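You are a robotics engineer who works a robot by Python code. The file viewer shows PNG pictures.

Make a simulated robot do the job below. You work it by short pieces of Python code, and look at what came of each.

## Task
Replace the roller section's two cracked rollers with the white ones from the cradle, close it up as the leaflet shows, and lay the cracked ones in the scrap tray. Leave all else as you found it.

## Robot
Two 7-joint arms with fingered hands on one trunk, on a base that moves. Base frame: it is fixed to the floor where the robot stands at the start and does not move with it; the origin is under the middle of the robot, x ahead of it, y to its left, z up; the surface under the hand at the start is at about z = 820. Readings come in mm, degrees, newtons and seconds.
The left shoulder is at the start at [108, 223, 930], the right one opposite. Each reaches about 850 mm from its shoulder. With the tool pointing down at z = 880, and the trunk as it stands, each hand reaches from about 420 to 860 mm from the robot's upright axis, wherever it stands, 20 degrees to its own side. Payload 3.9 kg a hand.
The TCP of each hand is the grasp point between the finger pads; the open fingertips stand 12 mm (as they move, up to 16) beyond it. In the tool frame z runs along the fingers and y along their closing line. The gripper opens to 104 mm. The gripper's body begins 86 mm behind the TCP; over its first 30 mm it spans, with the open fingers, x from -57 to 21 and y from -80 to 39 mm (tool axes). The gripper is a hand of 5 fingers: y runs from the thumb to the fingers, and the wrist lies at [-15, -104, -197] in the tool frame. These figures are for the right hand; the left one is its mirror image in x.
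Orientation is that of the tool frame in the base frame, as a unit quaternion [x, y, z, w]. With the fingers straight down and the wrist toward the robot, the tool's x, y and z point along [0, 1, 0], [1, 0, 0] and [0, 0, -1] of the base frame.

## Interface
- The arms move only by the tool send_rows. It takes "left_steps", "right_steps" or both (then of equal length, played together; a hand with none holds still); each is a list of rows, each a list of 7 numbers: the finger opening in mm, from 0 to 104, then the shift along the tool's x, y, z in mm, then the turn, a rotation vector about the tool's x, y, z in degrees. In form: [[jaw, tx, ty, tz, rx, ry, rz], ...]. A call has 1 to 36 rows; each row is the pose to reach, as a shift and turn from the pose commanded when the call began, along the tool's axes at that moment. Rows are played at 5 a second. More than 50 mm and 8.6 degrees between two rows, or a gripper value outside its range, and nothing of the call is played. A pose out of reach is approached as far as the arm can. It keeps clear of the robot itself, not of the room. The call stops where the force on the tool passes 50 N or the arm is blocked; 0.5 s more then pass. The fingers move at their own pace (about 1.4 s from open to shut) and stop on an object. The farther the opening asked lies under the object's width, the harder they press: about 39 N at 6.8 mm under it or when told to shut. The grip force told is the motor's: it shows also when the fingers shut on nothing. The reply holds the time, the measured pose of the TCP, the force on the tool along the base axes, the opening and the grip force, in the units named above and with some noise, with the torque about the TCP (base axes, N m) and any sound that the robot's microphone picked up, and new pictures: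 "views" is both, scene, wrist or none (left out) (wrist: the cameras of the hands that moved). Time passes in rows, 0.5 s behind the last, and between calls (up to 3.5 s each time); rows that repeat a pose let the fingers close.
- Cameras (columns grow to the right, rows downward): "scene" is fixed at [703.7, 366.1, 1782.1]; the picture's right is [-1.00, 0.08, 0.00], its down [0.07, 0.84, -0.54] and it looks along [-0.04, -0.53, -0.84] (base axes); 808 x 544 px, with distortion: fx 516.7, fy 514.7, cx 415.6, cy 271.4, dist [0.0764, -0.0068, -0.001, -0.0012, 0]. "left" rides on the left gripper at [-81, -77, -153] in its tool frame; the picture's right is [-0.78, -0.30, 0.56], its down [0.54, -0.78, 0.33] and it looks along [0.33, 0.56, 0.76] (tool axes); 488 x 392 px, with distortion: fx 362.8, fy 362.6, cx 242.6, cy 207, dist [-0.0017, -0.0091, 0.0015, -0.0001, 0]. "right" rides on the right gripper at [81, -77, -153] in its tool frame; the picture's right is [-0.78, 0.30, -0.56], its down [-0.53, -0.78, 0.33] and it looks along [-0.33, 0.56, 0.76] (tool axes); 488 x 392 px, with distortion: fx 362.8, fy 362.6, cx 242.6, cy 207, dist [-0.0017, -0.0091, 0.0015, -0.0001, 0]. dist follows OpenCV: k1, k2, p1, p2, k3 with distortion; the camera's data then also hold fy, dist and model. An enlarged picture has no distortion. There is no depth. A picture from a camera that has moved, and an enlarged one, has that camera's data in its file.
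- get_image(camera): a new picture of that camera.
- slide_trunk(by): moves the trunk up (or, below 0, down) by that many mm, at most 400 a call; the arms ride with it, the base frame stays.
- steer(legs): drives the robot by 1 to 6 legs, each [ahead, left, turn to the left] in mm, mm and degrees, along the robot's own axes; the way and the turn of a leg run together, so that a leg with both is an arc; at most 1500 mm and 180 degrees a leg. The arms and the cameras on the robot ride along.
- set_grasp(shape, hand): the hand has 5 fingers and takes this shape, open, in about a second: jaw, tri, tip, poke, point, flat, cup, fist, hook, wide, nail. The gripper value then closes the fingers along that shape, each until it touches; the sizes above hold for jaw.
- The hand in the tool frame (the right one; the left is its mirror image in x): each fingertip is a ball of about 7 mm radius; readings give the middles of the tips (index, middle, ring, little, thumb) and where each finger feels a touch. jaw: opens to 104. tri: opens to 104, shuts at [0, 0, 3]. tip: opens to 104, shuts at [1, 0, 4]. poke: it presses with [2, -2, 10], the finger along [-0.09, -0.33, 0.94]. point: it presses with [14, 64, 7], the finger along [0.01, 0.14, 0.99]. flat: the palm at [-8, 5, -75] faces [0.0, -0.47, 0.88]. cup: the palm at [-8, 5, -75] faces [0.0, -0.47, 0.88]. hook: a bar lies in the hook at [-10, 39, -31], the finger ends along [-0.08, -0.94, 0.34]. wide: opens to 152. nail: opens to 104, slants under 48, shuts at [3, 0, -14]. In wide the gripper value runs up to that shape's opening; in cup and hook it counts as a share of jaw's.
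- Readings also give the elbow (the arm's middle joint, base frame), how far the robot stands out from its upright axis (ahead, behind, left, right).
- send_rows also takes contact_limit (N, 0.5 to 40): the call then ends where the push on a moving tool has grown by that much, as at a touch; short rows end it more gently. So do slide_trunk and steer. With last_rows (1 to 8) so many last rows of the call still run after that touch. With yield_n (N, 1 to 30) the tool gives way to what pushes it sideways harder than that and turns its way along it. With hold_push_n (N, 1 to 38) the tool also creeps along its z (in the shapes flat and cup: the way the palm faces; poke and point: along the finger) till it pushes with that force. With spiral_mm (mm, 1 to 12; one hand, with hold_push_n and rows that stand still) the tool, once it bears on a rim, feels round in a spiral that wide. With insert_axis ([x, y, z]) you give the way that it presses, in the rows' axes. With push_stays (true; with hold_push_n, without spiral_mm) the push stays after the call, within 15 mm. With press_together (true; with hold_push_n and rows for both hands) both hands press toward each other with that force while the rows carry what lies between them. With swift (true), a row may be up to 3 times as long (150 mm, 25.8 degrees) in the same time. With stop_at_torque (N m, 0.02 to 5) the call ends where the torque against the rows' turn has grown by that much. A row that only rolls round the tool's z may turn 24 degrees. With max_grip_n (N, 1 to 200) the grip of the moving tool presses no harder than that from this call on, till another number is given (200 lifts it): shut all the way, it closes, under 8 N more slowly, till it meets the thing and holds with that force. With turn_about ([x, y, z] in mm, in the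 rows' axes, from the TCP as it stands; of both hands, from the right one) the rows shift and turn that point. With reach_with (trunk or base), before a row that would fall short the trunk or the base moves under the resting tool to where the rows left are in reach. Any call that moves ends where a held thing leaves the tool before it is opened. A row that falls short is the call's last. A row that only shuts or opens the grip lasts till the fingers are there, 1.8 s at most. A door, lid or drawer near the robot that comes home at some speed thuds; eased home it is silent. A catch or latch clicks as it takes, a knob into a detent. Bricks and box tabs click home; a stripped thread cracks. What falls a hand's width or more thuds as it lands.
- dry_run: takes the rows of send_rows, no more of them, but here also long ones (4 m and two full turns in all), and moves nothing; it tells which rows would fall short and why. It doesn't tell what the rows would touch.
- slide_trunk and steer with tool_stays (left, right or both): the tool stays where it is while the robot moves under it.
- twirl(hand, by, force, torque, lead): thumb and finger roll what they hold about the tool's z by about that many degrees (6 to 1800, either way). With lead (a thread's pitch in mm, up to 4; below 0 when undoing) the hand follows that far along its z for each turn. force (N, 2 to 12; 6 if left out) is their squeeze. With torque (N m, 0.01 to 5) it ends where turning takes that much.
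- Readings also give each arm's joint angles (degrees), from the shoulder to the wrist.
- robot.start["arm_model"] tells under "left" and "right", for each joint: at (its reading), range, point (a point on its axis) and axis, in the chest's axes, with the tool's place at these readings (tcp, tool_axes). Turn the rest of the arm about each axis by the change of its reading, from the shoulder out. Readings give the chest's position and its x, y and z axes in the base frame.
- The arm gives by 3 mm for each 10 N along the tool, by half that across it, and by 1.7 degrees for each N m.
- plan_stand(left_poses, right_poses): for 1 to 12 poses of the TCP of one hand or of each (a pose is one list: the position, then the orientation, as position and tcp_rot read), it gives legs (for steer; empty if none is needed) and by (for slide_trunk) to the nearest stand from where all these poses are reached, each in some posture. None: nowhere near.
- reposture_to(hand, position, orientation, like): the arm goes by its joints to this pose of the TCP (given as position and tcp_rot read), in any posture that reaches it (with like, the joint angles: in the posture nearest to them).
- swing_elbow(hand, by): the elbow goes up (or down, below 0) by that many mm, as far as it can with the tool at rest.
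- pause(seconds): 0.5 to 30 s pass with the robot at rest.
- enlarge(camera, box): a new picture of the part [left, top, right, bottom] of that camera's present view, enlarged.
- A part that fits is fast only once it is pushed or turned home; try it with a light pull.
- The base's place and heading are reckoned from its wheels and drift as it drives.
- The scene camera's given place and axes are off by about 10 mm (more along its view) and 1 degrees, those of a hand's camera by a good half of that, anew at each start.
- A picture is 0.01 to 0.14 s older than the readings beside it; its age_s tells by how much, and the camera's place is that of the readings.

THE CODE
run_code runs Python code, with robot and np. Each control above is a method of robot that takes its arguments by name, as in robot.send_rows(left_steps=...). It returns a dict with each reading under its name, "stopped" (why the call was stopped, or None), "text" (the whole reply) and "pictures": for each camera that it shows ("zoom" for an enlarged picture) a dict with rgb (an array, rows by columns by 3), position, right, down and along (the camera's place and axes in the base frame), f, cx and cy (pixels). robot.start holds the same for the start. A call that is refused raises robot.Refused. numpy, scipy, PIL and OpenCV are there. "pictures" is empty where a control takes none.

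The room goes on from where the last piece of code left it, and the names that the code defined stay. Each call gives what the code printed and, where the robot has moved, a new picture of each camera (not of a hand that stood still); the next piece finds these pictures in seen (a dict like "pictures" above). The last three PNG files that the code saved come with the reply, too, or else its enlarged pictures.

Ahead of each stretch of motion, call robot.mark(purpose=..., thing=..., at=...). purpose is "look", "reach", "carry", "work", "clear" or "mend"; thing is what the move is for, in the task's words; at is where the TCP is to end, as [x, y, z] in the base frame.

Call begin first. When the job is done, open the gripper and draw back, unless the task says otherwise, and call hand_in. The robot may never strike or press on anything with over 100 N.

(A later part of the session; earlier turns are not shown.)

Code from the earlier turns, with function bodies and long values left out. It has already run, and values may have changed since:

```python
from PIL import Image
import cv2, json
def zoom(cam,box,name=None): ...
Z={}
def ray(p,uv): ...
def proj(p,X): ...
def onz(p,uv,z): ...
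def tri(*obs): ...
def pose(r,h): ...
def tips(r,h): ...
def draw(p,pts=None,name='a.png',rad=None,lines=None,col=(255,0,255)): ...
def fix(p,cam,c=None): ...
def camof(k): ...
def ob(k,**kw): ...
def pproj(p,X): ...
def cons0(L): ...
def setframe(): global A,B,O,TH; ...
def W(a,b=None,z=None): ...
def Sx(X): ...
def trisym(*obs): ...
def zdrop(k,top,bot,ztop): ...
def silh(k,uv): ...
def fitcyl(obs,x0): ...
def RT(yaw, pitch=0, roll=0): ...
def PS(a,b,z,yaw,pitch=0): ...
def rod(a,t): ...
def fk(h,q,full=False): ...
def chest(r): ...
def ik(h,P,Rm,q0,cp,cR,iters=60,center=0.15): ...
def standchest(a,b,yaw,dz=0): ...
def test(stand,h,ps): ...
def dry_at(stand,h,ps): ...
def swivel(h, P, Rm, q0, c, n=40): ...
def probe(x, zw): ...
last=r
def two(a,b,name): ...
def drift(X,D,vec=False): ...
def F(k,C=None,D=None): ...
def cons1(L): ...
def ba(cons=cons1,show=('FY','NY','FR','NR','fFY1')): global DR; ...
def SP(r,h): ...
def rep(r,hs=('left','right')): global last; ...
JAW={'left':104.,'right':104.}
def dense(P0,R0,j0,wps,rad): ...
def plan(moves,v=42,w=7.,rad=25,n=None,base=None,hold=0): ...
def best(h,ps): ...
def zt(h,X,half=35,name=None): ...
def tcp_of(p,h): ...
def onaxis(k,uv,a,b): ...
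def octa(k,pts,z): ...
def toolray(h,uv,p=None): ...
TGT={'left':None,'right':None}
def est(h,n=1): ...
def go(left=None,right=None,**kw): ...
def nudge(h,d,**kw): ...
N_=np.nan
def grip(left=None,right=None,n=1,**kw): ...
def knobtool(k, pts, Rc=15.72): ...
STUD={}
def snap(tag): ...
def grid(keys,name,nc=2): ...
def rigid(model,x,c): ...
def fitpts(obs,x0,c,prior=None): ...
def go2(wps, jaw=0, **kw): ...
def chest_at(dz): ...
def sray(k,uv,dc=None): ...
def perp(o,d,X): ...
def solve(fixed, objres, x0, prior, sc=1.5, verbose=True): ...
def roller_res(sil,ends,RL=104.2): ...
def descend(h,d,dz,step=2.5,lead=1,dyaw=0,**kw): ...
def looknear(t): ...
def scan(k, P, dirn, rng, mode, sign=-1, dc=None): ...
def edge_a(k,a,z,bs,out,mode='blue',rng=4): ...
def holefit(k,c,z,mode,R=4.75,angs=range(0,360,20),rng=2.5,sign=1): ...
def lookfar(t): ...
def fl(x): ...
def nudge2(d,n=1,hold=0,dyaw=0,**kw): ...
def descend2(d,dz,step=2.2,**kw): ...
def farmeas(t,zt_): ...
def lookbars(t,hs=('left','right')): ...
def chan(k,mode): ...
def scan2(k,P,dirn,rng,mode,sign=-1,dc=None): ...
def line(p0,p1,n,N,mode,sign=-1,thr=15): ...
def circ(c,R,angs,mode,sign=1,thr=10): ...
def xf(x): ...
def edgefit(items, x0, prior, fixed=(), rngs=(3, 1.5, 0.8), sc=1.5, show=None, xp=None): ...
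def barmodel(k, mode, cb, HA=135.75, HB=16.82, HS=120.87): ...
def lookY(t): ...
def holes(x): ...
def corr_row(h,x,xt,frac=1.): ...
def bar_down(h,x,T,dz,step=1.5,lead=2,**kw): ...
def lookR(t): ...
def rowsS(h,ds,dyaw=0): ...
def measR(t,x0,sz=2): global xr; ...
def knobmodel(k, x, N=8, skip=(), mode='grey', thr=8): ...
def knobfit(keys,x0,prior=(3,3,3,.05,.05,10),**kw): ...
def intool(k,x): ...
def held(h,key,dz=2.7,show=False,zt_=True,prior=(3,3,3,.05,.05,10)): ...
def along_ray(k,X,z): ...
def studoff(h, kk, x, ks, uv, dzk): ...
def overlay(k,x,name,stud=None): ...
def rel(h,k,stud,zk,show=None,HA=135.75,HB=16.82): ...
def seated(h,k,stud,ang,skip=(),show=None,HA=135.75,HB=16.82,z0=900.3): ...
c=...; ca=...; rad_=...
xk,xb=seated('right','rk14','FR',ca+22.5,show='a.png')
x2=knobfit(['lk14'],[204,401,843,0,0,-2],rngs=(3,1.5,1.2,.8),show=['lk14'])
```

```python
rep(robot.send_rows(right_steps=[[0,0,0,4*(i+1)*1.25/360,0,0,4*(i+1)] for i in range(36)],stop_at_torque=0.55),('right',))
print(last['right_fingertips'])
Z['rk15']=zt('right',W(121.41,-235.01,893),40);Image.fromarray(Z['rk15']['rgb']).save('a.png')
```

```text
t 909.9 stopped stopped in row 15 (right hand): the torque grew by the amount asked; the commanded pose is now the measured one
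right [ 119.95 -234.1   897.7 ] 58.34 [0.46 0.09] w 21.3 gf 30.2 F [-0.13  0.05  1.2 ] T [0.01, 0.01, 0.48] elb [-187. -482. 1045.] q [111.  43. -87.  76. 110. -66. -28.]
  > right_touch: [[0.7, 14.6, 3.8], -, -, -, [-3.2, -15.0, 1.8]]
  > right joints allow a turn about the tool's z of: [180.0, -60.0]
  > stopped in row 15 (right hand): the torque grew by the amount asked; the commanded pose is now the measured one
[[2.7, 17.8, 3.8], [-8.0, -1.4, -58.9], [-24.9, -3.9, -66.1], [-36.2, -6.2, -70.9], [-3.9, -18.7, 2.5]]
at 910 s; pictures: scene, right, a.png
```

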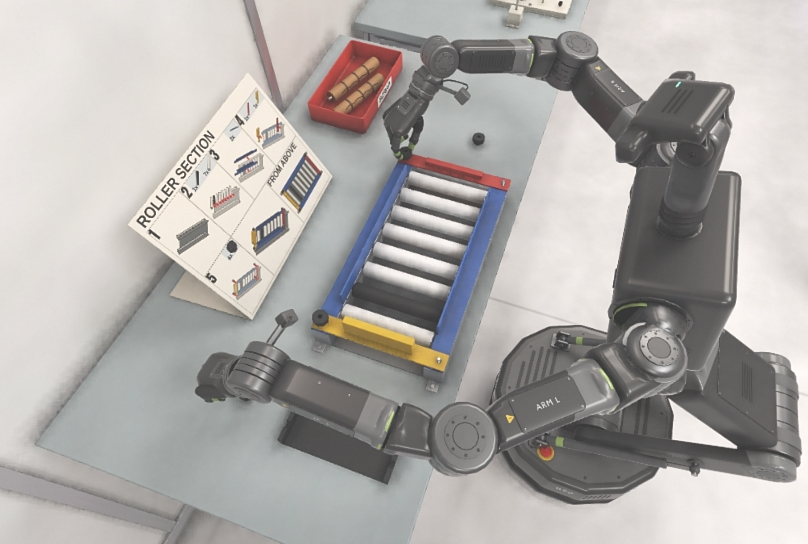

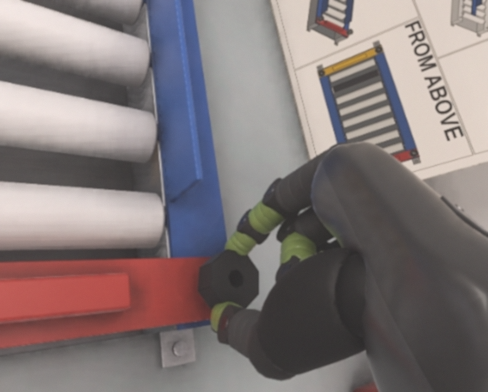

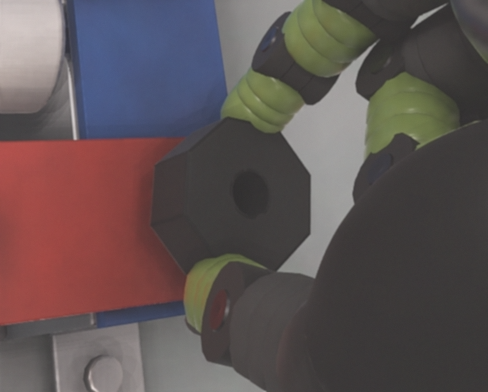

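```python
print(Sx(onz(F('rw'),(47,345),842.3)))
Image.fromarray(cv2.resize(Z['rw']['rgb'][300:392,0:110],None,fx=6,fy=6,interpolation=cv2.INTER_CUBIC)).save('b.png')
c=Sx(onz(F('rw'),(47,345),842.3))
for a0 in (0,15,30):
    x4=knobfit(['rw'],[c[0],c[1],842.3,0,0,a0],prior=(3,3,.5,.05,.05,20),rngs=(3,2,1.5,1.2),show=['rw'])
Z['sk15']=zt('scene',W(-20,-400,835),30)
overlay('sk15',[x4[0],x4[1],842.3,0,0,0],'c.png')
```

```text
[ -19.78 -402.03  842.3 ]
pose [ -19.83 -402.08  842.87   -0.      0.     -6.31] sd [0.09 0.15 0.45 0.05 0.05 1.2 ] cam [-0. -0. -0.  0.  0.  0. -0.  0.] n 80 med 0.133 bad 0
pose [ -19.81 -402.12  842.73    0.      0.     -3.59] sd [0.11 0.15 0.46 0.05 0.05 0.95] cam [ 0. -0.  0.  0.  0.  0. -0.  0.] n 80 med 0.136 bad 6
pose [ -19.83 -402.07  842.86    0.      0.     38.6 ] sd [0.09 0.15 0.45 0.05 0.05 1.19] cam [ 0. -0. -0. -0.  0.  0. -0. -0.] n 80 med 0.122 bad 0
at 910 s; pictures: b.png, fit.png, c.png
```

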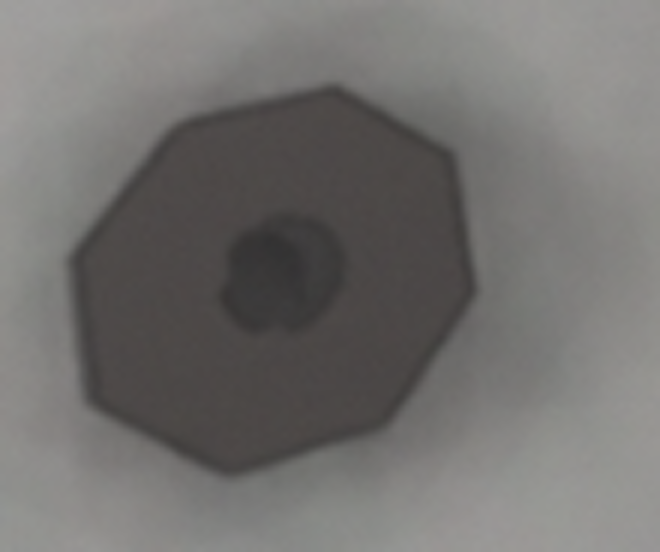

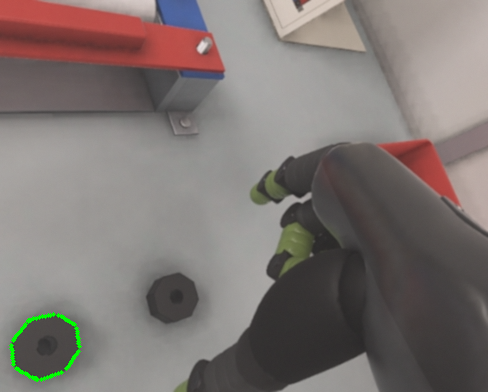

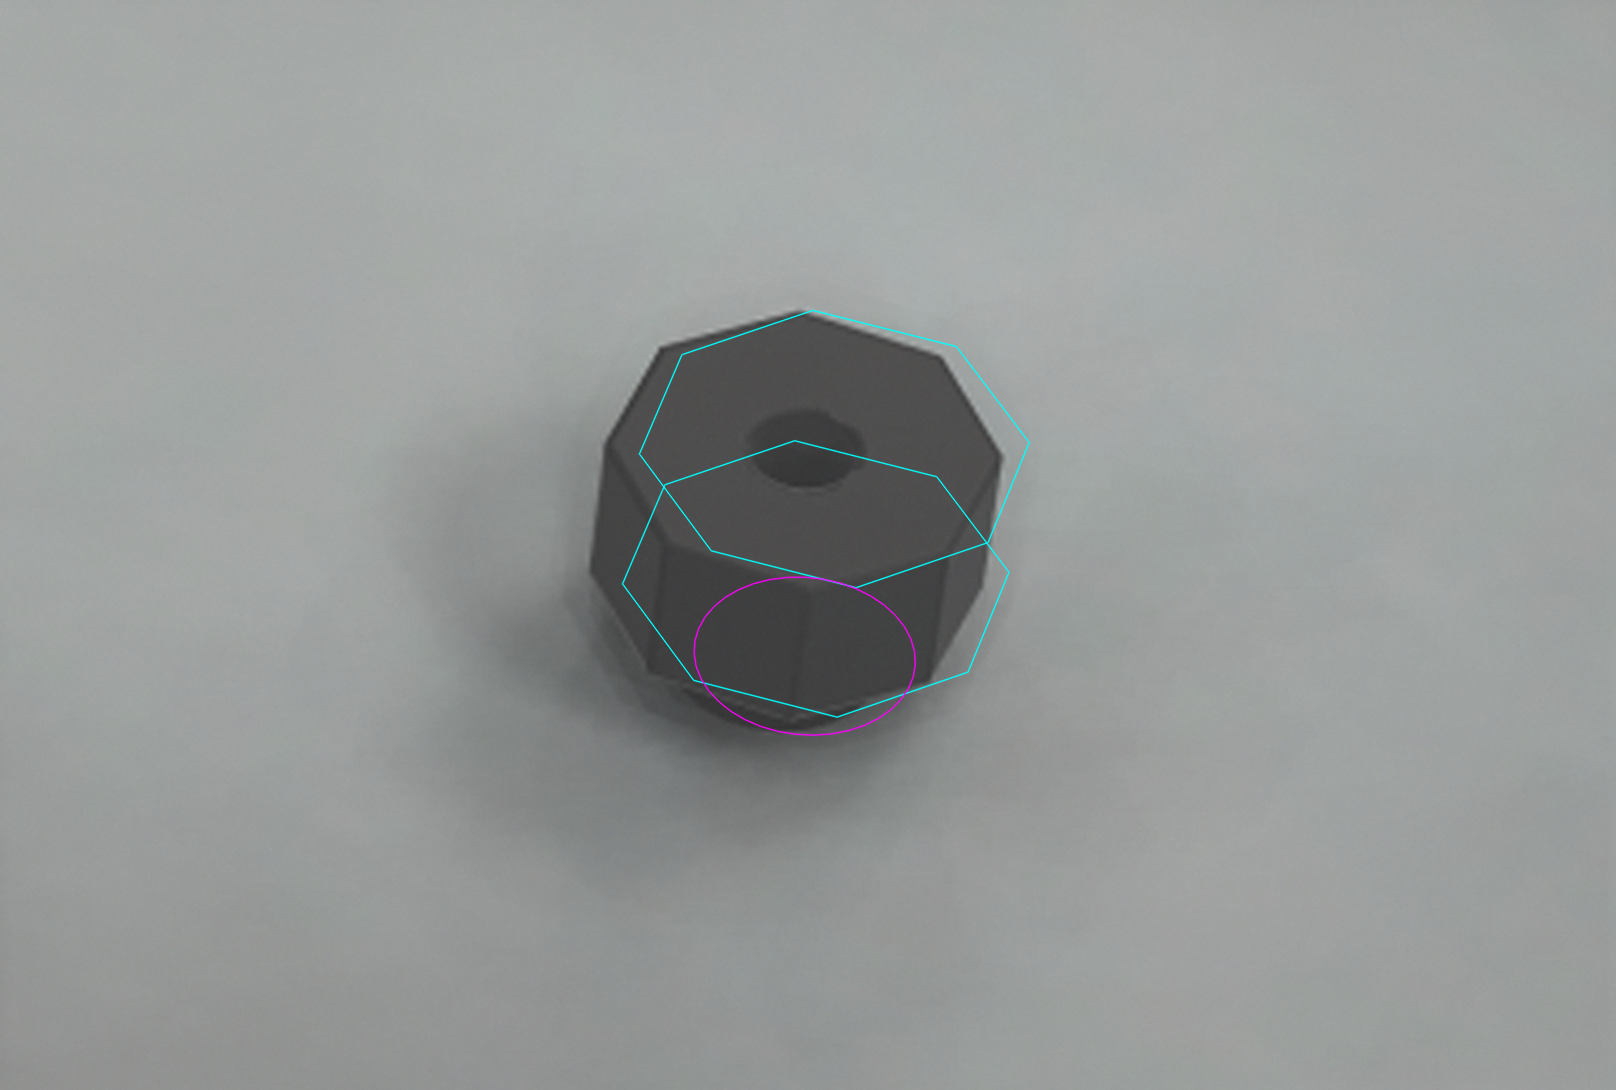

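```python
robot.mark(purpose='reach',thing='knobs (last two)',at=[float(x) for x in W(-18.7,-401.5,839.8)])
grip(right=42)
go(left=[(206.5,399.2,865,-4.2,46),(206.5,399.2,840,-4.2,44)],right=[(N_,N_,925,None,44),(95,-270,928,62,44),(-18.7,-401.5,905,83.7,48),(-18.7,-401.5,865,83.7,46),(-18.7,-401.5,839.8,83.7,44)],v=24,w=7,rad=22,hold=1)
Z['lk16']=zt('left',W(205.3,398.7,838),32);Z['rk16']=zt('right',W(-18.7,-401.5,838),32);two('lk16','rk16','a.png')
for k,x0 in (('lk16',[205,398.7,843,0,0,-4.2]),('rk16',[-19,-401.5,842.3,0,0,83.7])):
    x=knobfit([k],x0,rngs=(3,1.5,1.2,.8));print(k,intool(k,x))
```

```text
t 912.0 stopped None
right [ 121.9 -236.6  897.6] 57.57 [0.46 0.09] w 43.3 gf 0.1 F [-0.42 -0.75  0.1 ] T [-0.02, 0.0, 0.03] elb [-188. -480. 1048.] q [111.  43. -88.  76. 110. -65. -27.]
  > left_mean force: [0.01, 0.16, 0.09]
  > right_mean force: [-0.37, 0.25, 0.26]
  > right joints allow a turn about the tool's z of: [180.0, -60.0]
t 915.8 stopped None
left [208.34 399.39 840.7 ] -3.87 [0.29 0.22] w 44.2 gf 0.1 F [ 0.45 -0.01  0.  ] T [0.02, -0.02, -0.03] elb [-198.  399. 1013.] q [102.  46. -81.  46.  87. -58.  -5.]
right [ -19.73 -401.32  839.9 ] 83.63 [0.09 0.13] w 44.1 gf 0.0 F [-0.11 -0.71  0.4 ] T [0.03, 0.01, 0.01] elb [-310. -573. 1012.] q [100.  71. -82.  87. 123. -81. -68.]
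  > left joints allow a turn about the tool's z of: [20.0, -80.0]
  > right joints allow a turn about the tool's z of: [220.0, -110.0]
pose [204.56 399.04 844.95  -0.     0.    -4.32] sd [0.42 0.42 0.49 0.05 0.05 1.01] cam [ 0.   -0.   -0.   -0.01  0.    0.    0.    0.  ] n 80 med 0.074 bad 0
lk16 (array([-2.28, -1.88, -4.61]), array([0.22, 0.25]), array([206.61, 401.2 , 840.36]))
pose [ -19.62 -402.51  842.61   -0.      0.     84.28] sd [0.41 0.46 0.54 0.05 0.05 1.06] cam [ 0.   -0.    0.    0.    0.    0.   -0.    0.01] n 70 med 0.045 bad 0
rk16 (array([-0.34, -0.94, -3.61]), array([0.02, 0.18]), array([ -19.86, -401.53,  839.01]))
at 916 s; pictures: scene, right, left, a.png
```

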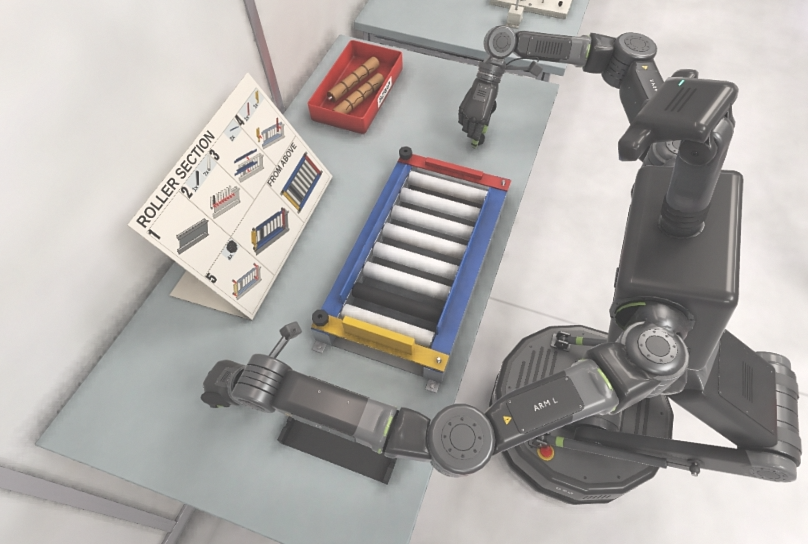

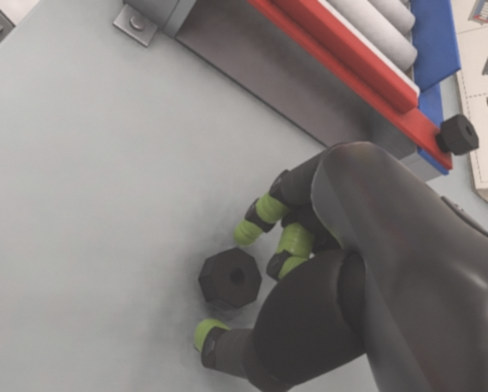

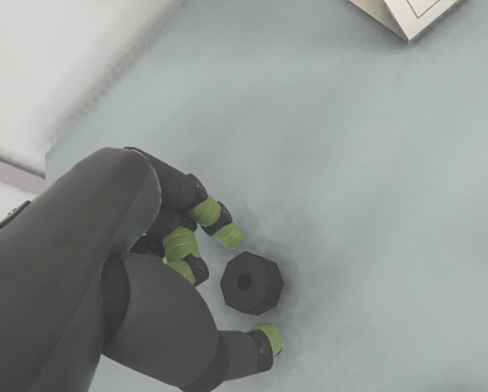

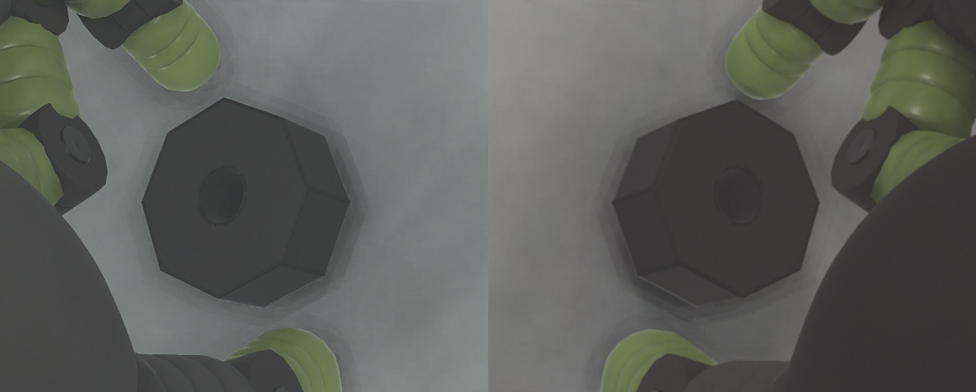

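```python
rep(robot.send_rows(left_steps=[[38,-1.5,-0.7,0.3,0,0,0],[0,-1.5,-0.7,0.3,0,0,0]],right_steps=[[38,-0.7,1.2,0,0,0,0],[0,-0.7,1.2,0,0,0,0]],max_grip_n=10))
JAW['left']=JAW['right']=0;TGT['left']=TGT['right']=None
print([Sx(est(h)[0]) for h in ('left','right')])
held('left','lk17');held('right','rk17');two('lk17','rk17','a.png')
LP=[(N_,N_,862,None,0),(195,392,945,-10,0),(-100,320,945,-55,0),(-120.5,234.26,945,-60,0),(-120.5,234.26,932,-60,0)]
RP=[(N_,N_,862,None,0),(-25,-392,935,86,0),(-120.37,-235.38,935,100,0),(-120.37,-235.38,932,100,0)]
base={h:est(h) for h in ('left','right')}
mv={'left':[(*Sx(base['left'][0])[:2],862,base['left'][1],0)]+LP[1:],'right':[(*Sx(base['right'][0])[:2],862,base['right'][1],0)]+RP[1:]}
print(robot.dry_run(**plan(mv,34,7,30,None,base,1))['text'])
```

```text
t 917.7 stopped None
left [206.48 398.41 839.8 ] -3.87 [0.29 0.22] w 25.3 gf 9.8 F [-0.2  0.9 -0.4] T [0.03, -0.01, 0.02] elb [-199.  397. 1015.] q [102.  46. -81.  47.  87. -58.  -5.]
right [ -17.31 -401.06  839.1 ] 83.63 [0.09 0.13] w 25.5 gf 10.1 F [-0.13  0.27 -1.1 ] T [-0.01, 0.01, 0.03] elb [-313. -573. 1009.] q [100.  71. -82.  87. 123. -81. -68.]
  > left_touch: [[-0.8, 13.2, 4.4], -, -, -, [0.4, -16.2, 2.4]]
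  > right_touch: [[0.9, 14.5, 4.4], -, -, -, [0.6, -16.5, 2.7]]
  > left joints allow a turn about the tool's z of: [20.0, -80.0]
  > right joints allow a turn about the tool's z of: [220.0, -110.0]
[array([206.19, 397.98, 839.25]), array([ -18.02, -400.22,  838.98])]
pose [203.66 396.55 844.05   0.     0.    -4.39] sd [0.49 0.45 0.63 0.05 0.05 1.16] cam [ 0.    0.   -0.   -0.01  0.    0.    0.    0.  ] n 59 med 0.055 bad 2
lk17 (array([-1.14, -2.14, -5.35]), array([0.1, 0.2]), array([205.89, 397.55, 838.7 ])) yaw diff -0.5925656860077266
pose [ -19.98 -401.97  842.98   -0.      0.     85.15] sd [0.42 0.47 0.63 0.05 0.05 1.16] cam [ 0.   -0.   -0.    0.    0.    0.   -0.    0.02] n 59 med 0.06 bad 1
rk17 (array([ 0.96, -2.7 , -4.13]), array([0.03, 0.16]), array([ -18.73, -399.37,  838.86])) yaw diff 1.4381249598233552
every row is in reach
left fingertips at the last pose, as now bent (base frame): [[625.0, -13.0, 930.0], [634.0, 10.0, 988.0], [650.0, 14.0, 995.0], [660.0, 16.0, 1001.0], [623.0, 27.0, 931.0]]
right fingertips at the last pose, as now bent (base frame): [[426.0, -405.0, 929.0], [429.0, -428.0, 987.0], [445.0, -435.0, 995.0], [455.0, -439.0, 1000.0], [417.0, -443.0, 930.0]]
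at 918 s; pictures: scene, right, left, a.png
```

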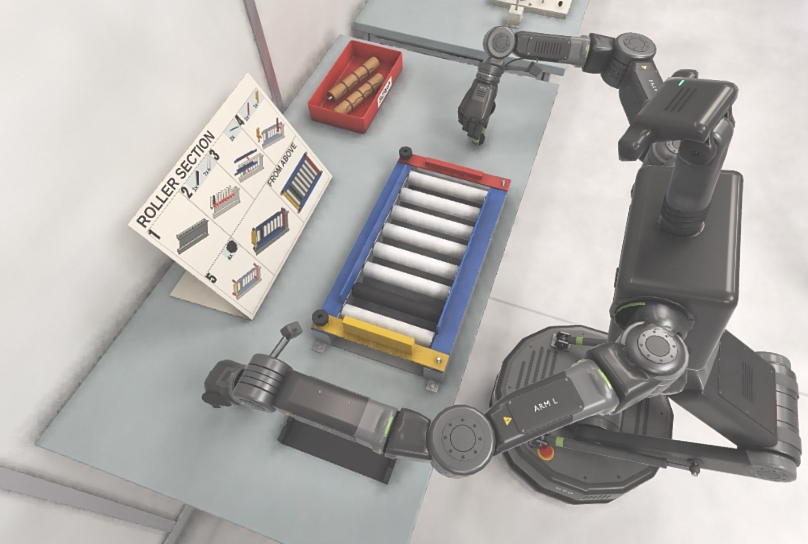

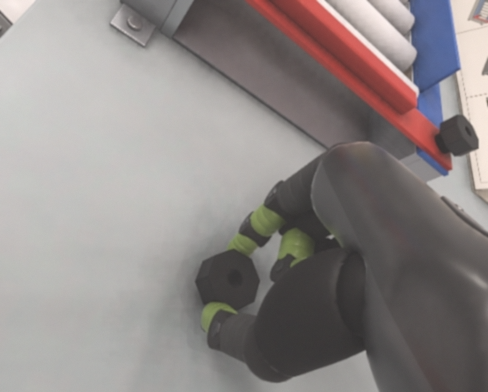

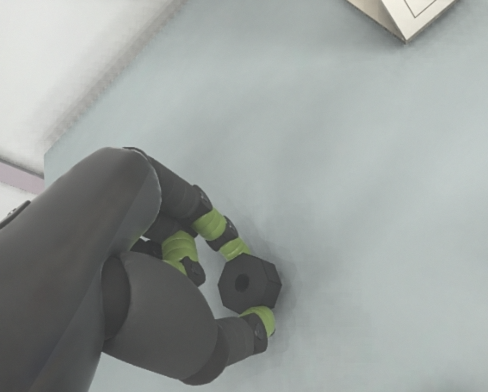

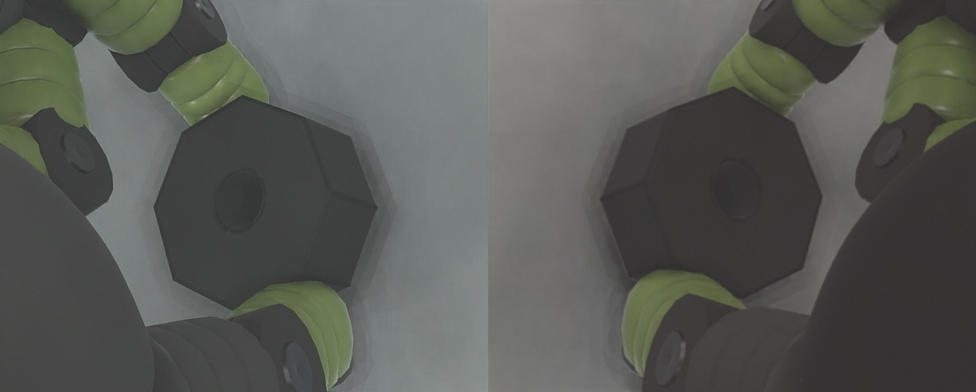

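```python
robot.mark(purpose='carry',thing='knobs (last two)',at=[float(x) for x in W(-120.5,234.26,932)])
LP=[(N_,N_,862,None,0),(195,392,942,-10,0),(-100,320,942,-55,0),(-120.5,234.26,933,-60,0)]
RP=[(N_,N_,862,None,0),(-25,-392,935,86,0),(-120.37,-235.38,932,100,0)]
go(left=LP,right=RP,v=34,w=7,rad=35,hold=1)
Z['lk18']=zt('left',W(-120.5,234.26,886.4),15);Z['rk18']=zt('right',W(-120.37,-235.38,886.4),15);two('lk18','rk18','a.png')
xl=held('left','lk19');xr=held('right','rk19')
Z['sk18']=zt('scene',W(-120.37,-235.38,905),45);overlay('sk18',[-120.37,-235.38,935,0,0,100],'b.png',STUD['NR'])
Z['sk19']=zt('scene',W(-120.5,234.26,905),45);overlay('sk19',[-120.5,234.26,935,0,0,-60],'c.png',STUD['NY'])
```

```text
t 922.1 stopped None
left [-119.09  235.85  934.8 ] -60.2 [ 0.   -0.26] w 24.7 gf 10.2 F [0.69 0.88 1.5 ] T [0.0, 0.0, 0.0] elb [-390.  496. 1023.] q [107.  84. -70. 121. 116. -76. -20.]
right [-121.36 -236.4   933.  ] 100.28 [-0.07  0.22] w 25.5 gf 9.6 F [0.69 0.65 0.2 ] T [0.02, 0.0, -0.02] elb [-278. -556. 1042.] q [112.  64. -78. 114. 129. -81. -46.]
  > left_touch: [[-1.1, 13.0, 5.1], -, -, -, [-2.1, -15.6, 2.4]]
  > right_touch: [[0.1, 14.4, 5.0], -, -, -, [0.1, -15.6, 3.2]]
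  > left joints allow a turn about the tool's z of: [160.0, -180.0]
  > right joints allow a turn about the tool's z of: [220.0, -140.0]
pose [-123.85  237.48  939.09    0.      0.    -60.56] sd [0.42 0.49 0.61 0.05 0.05 1.13] cam [ 0.   -0.   -0.   -0.01  0.    0.    0.    0.  ] n 58 med 0.048 bad 2
lk19 (array([-1.36, -2.36, -5.81]), array([-0.16, -0.08]), array([-121.52,  236.11,  933.27])) yaw diff -0.4111911551783507
pose [-122.7  -237.5   937.12   -0.      0.    101.5 ] sd [0.44 0.45 0.62 0.05 0.05 1.17] cam [-0.   -0.   -0.   -0.    0.    0.   -0.    0.02] n 59 med 0.064 bad 1
rk19 (array([ 0.84, -2.63, -4.09]), array([0.04, 0.23]), array([-122.36, -234.75,  933.04])) yaw diff 1.058881093860947
at 922 s; pictures: scene, right, left, a.png, b.png, c.png
```

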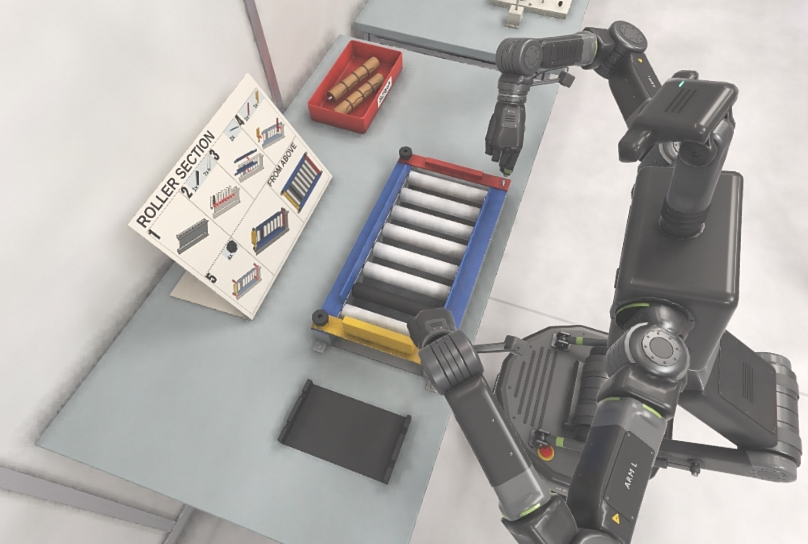

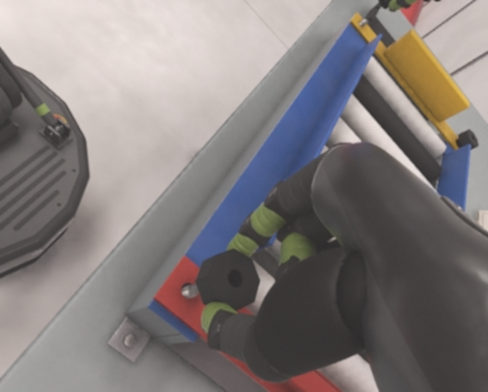

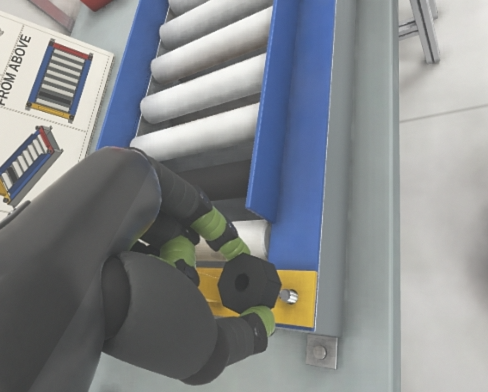

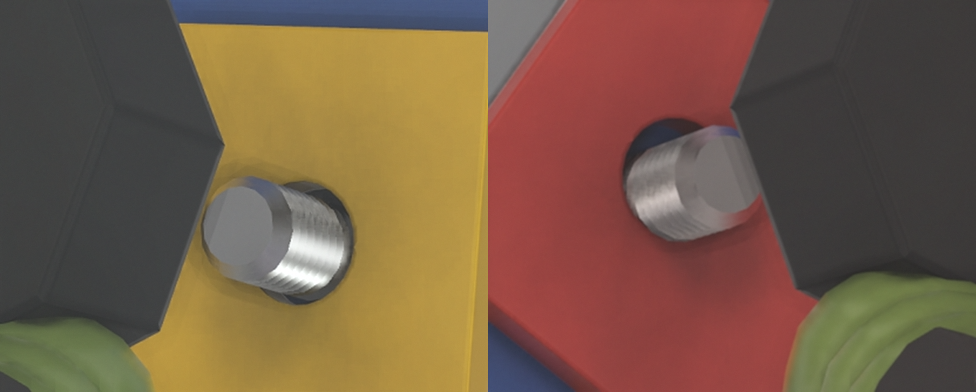

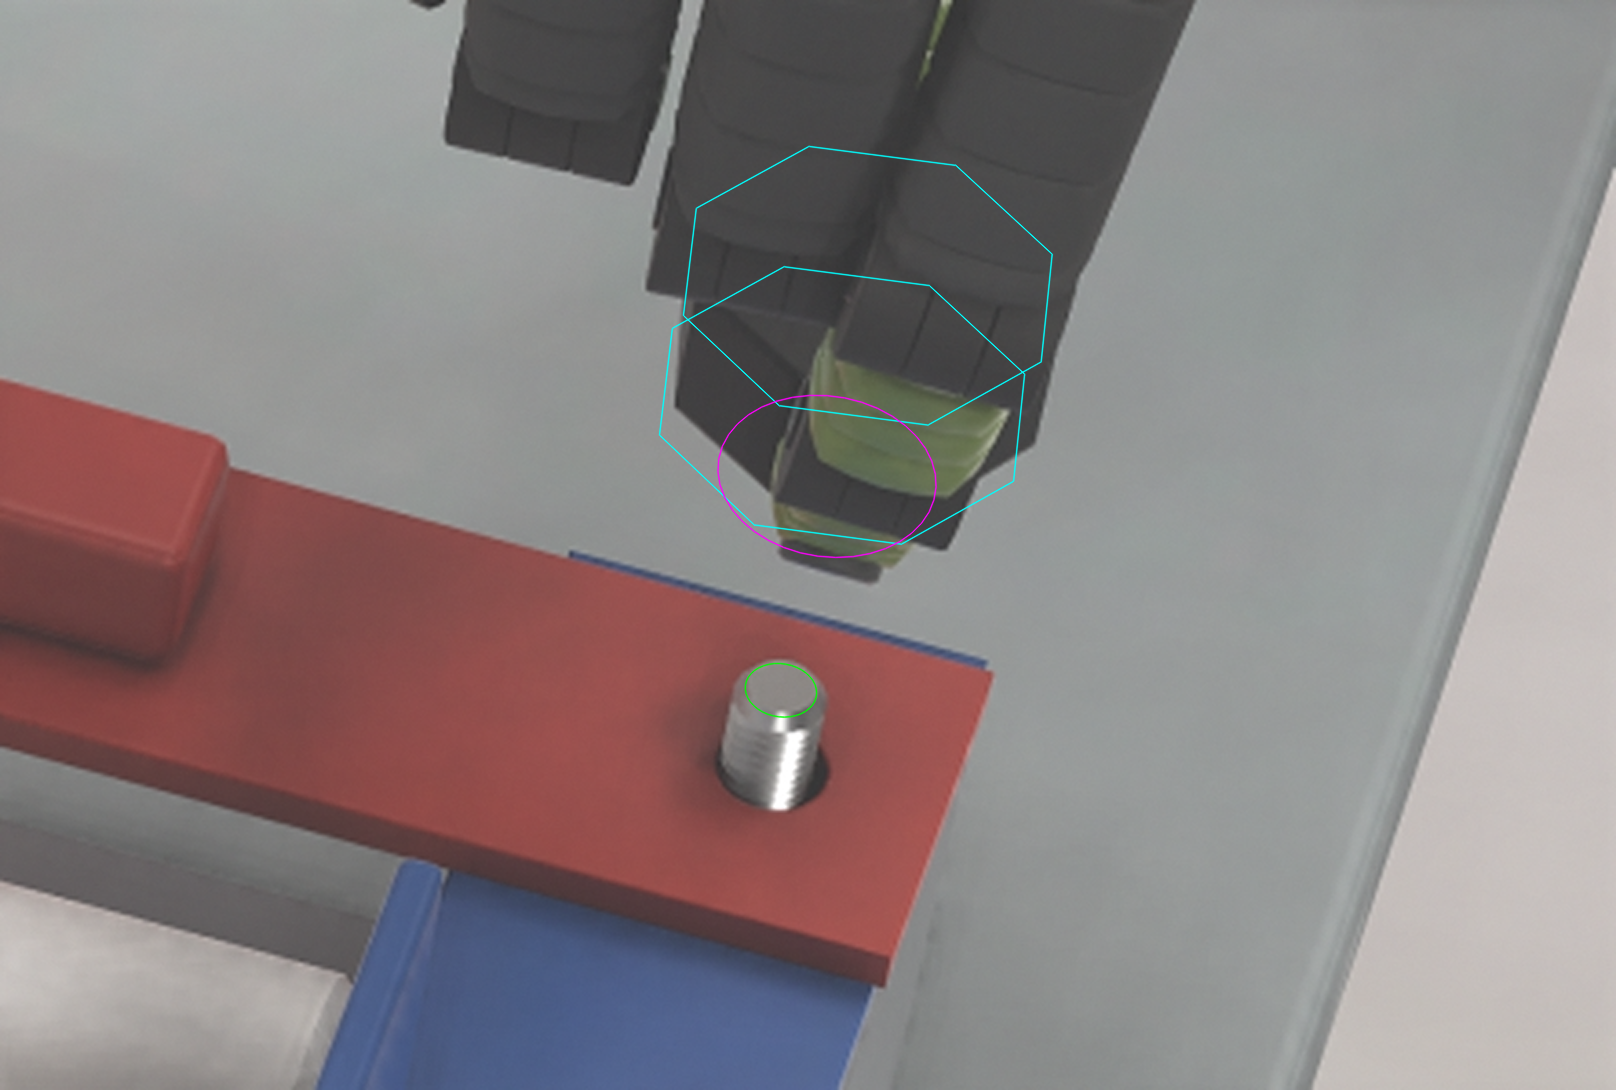

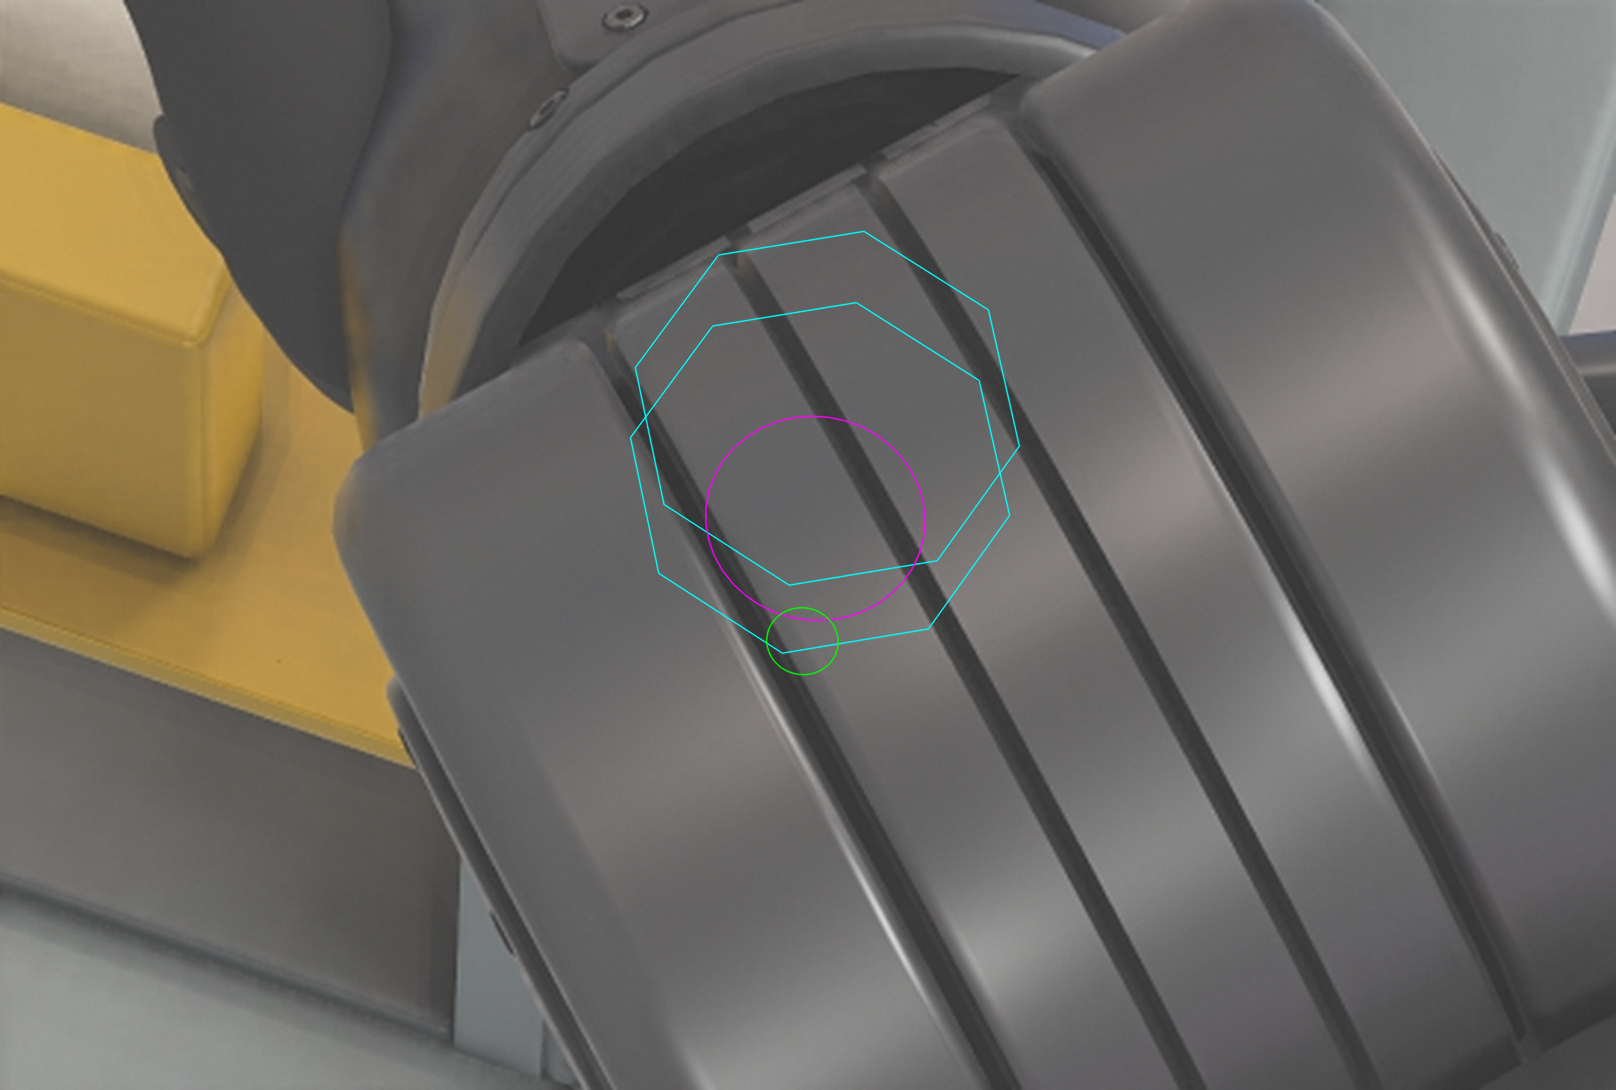

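```python
studoff('left','lk19',xl,'lk18',(239,226),2.8)
studoff('right','rk19',xr,'rk18',(728-488,175),3.2)
Z['lk20']=zt('left',W(-120.5,234.26,900),48);Z['rk20']=zt('right',W(-120.37,-235.38,900),48)
rel('left','lk20','NY',936.5,'a.png');rel('right','rk20','NR',936.3,'b.png')
Z['rk20s']=zt('right',W(-120.5,234.26,900),36)
overlay('rk20s',[-120.5,234.26,936.5,0,0,-60],'c.png',STUD['NY'])
```

```text
left knob [-121.73  237.05  936.07] stud [-119.97  236.38  885.98] move [ 1.75 -0.67]
left knob [-123.85  237.48  939.09] stud [-121.61  236.71  889.  ] move [ 2.24 -0.76]
right knob [-122.34 -237.02  936.24] stud [-121.79 -234.48  886.76] move [0.54 2.54]
right knob [-122.7  -237.5   937.12] stud [-122.07 -234.86  887.64] move [0.63 2.64]
pose [-123.83  237.46  939.1     0.      0.    -60.69] sd [0.42 0.49 0.6  0.05 0.05 1.11] cam [ 0.   -0.   -0.   -0.01  0.    0.    0.    0.  ] n 59 med 0.044 bad 2
pose [-121.31  235.57  880.45   -0.02   -0.02   -0.32] sd [0.34 0.42 0.73 0.05 0.05 0.24] cam [ 0. -0. -0.  0.  0.  0.  0.  0.] n 72 med 0.033 bad 5
left knob top over plate by size 58.65720536802394 move [ 2.54 -1.9 ] move by size [ 2.51 -1.89] sight [ 0.98 -0.2 ]
pose [-122.72 -237.53  937.11   -0.      0.    101.68] sd [0.44 0.44 0.6  0.05 0.05 1.17] cam [ 0.    0.    0.   -0.    0.    0.   -0.    0.02] n 62 med 0.07 bad 2
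pose [-122.27 -234.2   879.12   -0.03   -0.     -0.37] sd [0.37 0.37 0.77 0.05 0.05 0.21] cam [ 0.   -0.    0.   -0.    0.   -0.   -0.    0.13] n 79 med 0.024 bad 0
right knob top over plate by size 57.98288172886771 move [0.67 3.62] move by size [0.45 3.33] sight [0.6 0.8]
at 922 s; pictures: fit.png, b.png, c.png
```

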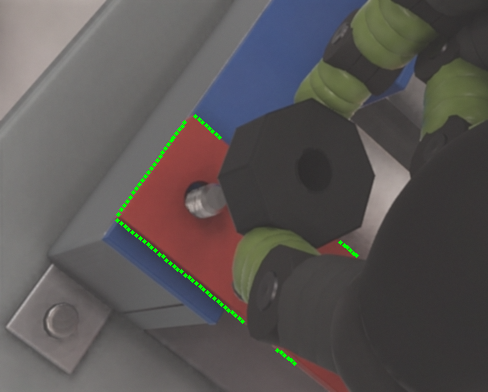

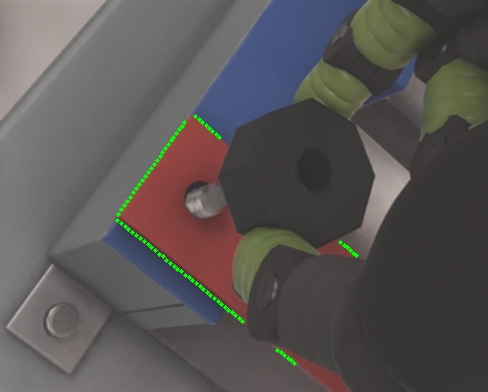

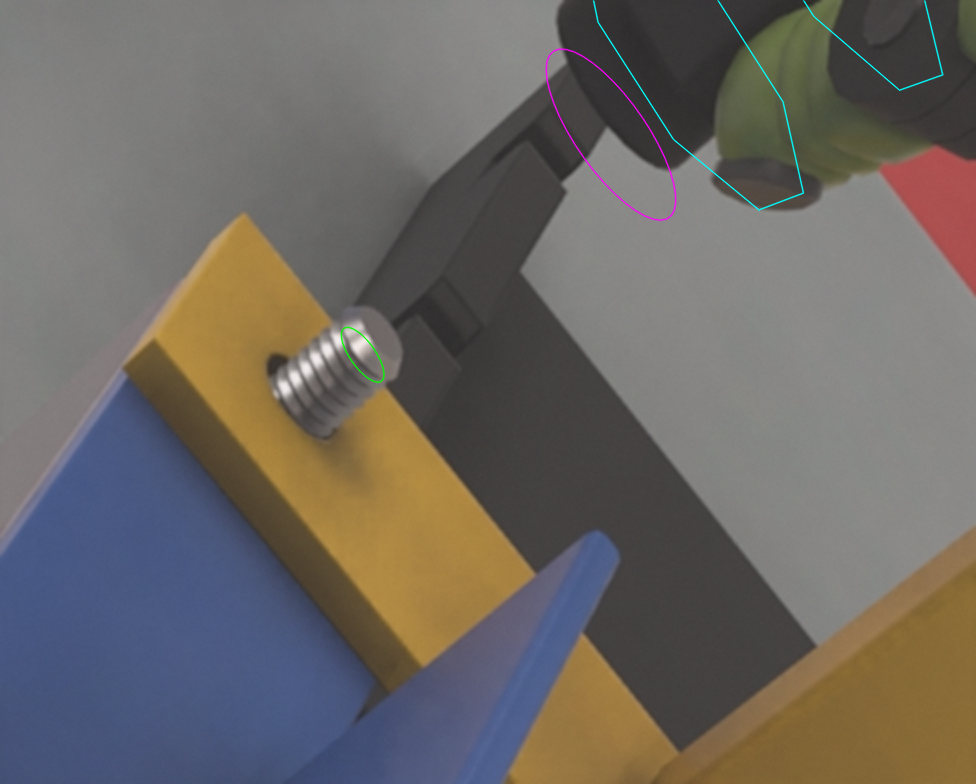

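```python
robot.mark(purpose='carry',thing='knobs (last two)',at=[float(x) for x in W(-120.5,234.26,903)])
zs=[-3,-8,-14,-20,-23.5,-25,-25];fr=[.4,.8,1,1,1,1,1]
L=rowsS('left',[(2.0*f,-0.7*f,z) for z,f in zip(zs,fr)]);Rr=rowsS('right',[(0.6*f,2.6*f,z) for z,f in zip(zs,fr)])
rep(robot.send_rows(left_steps=L,right_steps=Rr))
Z['lk21']=zt('left',W(-120.5,234.26,886.4),38);Z['rk21']=zt('right',W(-120.37,-235.38,886.4),38)
print('left',rel('left','lk21','NY',911.4)+[-0.3,1.15]);print('right',rel('right','rk21','NR',911.3)+[0.17,-0.7])
two('lk21','rk21','a.png')
Z['rk21s']=zt('right',W(-120.5,234.26,893),28);overlay('rk21s',[-120.5,234.26,911.4,0,0,-60],'b.png',STUD['NY'])
Z['sk21']=zt('scene',W(-120.37,-235.38,895),40);overlay('sk21',[-120.37,-235.38,911.3,0,0,101.5],'c.png',STUD['NR'])
```

```text
t 923.7 stopped None
left [-119.13  235.94  908.7 ] -60.2 [-0.15 -0.21] w 24.5 gf 9.8 F [ 0.45 -0.01 -1.  ] T [0.01, 0.01, 0.0] elb [-393.  498. 1019.] q [104.  85. -71. 123. 114. -72. -21.]
right [-120.87 -234.84  908.  ] 100.26 [ 0.1  -0.33] w 24.2 gf 9.9 F [0.32 0.48 0.1 ] T [0.0, 0.01, 0.0] elb [-281. -557. 1032.] q [109.  64. -79. 116. 126. -78. -47.]
  > left_touch: [[-1.2, 13.0, 4.1], -, -, -, [-1.3, -15.0, 2.4]]
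  > right_touch: [[0.1, 13.4, 4.0], -, -, -, [0.8, -15.0, 3.3]]
  > left joints allow a turn about the tool's z of: [170.0, -170.0]
  > right joints allow a turn about the tool's z of: [220.0, -150.0]
pose [-121.84  237.01  914.17   -0.      0.    -59.96] sd [0.45 0.49 0.61 0.05 0.05 1.12] cam [ 0.   -0.   -0.   -0.01  0.    0.    0.    0.  ] n 57 med 0.042 bad 2
pose [-120.42  234.44  880.16   -0.02   -0.02   -0.22] sd [0.32 0.4  0.62 0.05 0.05 0.21] cam [-0.   -0.   -0.   -0.06  0.    0.    0.    0.  ] n 70 med 0.017 bad 0
left knob top over plate by size 34.00864113266243 move [ 1.13 -2.51] move by size [ 1.42 -2.56] sight [ 0.98 -0.2 ]
left [ 0.83 -1.36]
pose [-121.82 -235.23  910.95   -0.      0.    100.82] sd [0.44 0.46 0.65 0.05 0.05 1.21] cam [ 0.   -0.    0.    0.    0.    0.    0.    0.01] n 57 med 0.071 bad 2
pose [-122.05 -234.17  879.     -0.03   -0.     -0.27] sd [0.44 0.45 1.01 0.05 0.05 0.24] cam [ 0.   -0.    0.   -0.    0.   -0.   -0.    0.07] n 51 med 0.022 bad 0
right knob top over plate by size 31.945575399555537 move [0.41 1.9 ] move by size [-0.23  1.05] sight [0.61 0.8 ]
right [0.58 1.2 ]
at 924 s; pictures: scene, right, left, a.png, b.png, c.png
```

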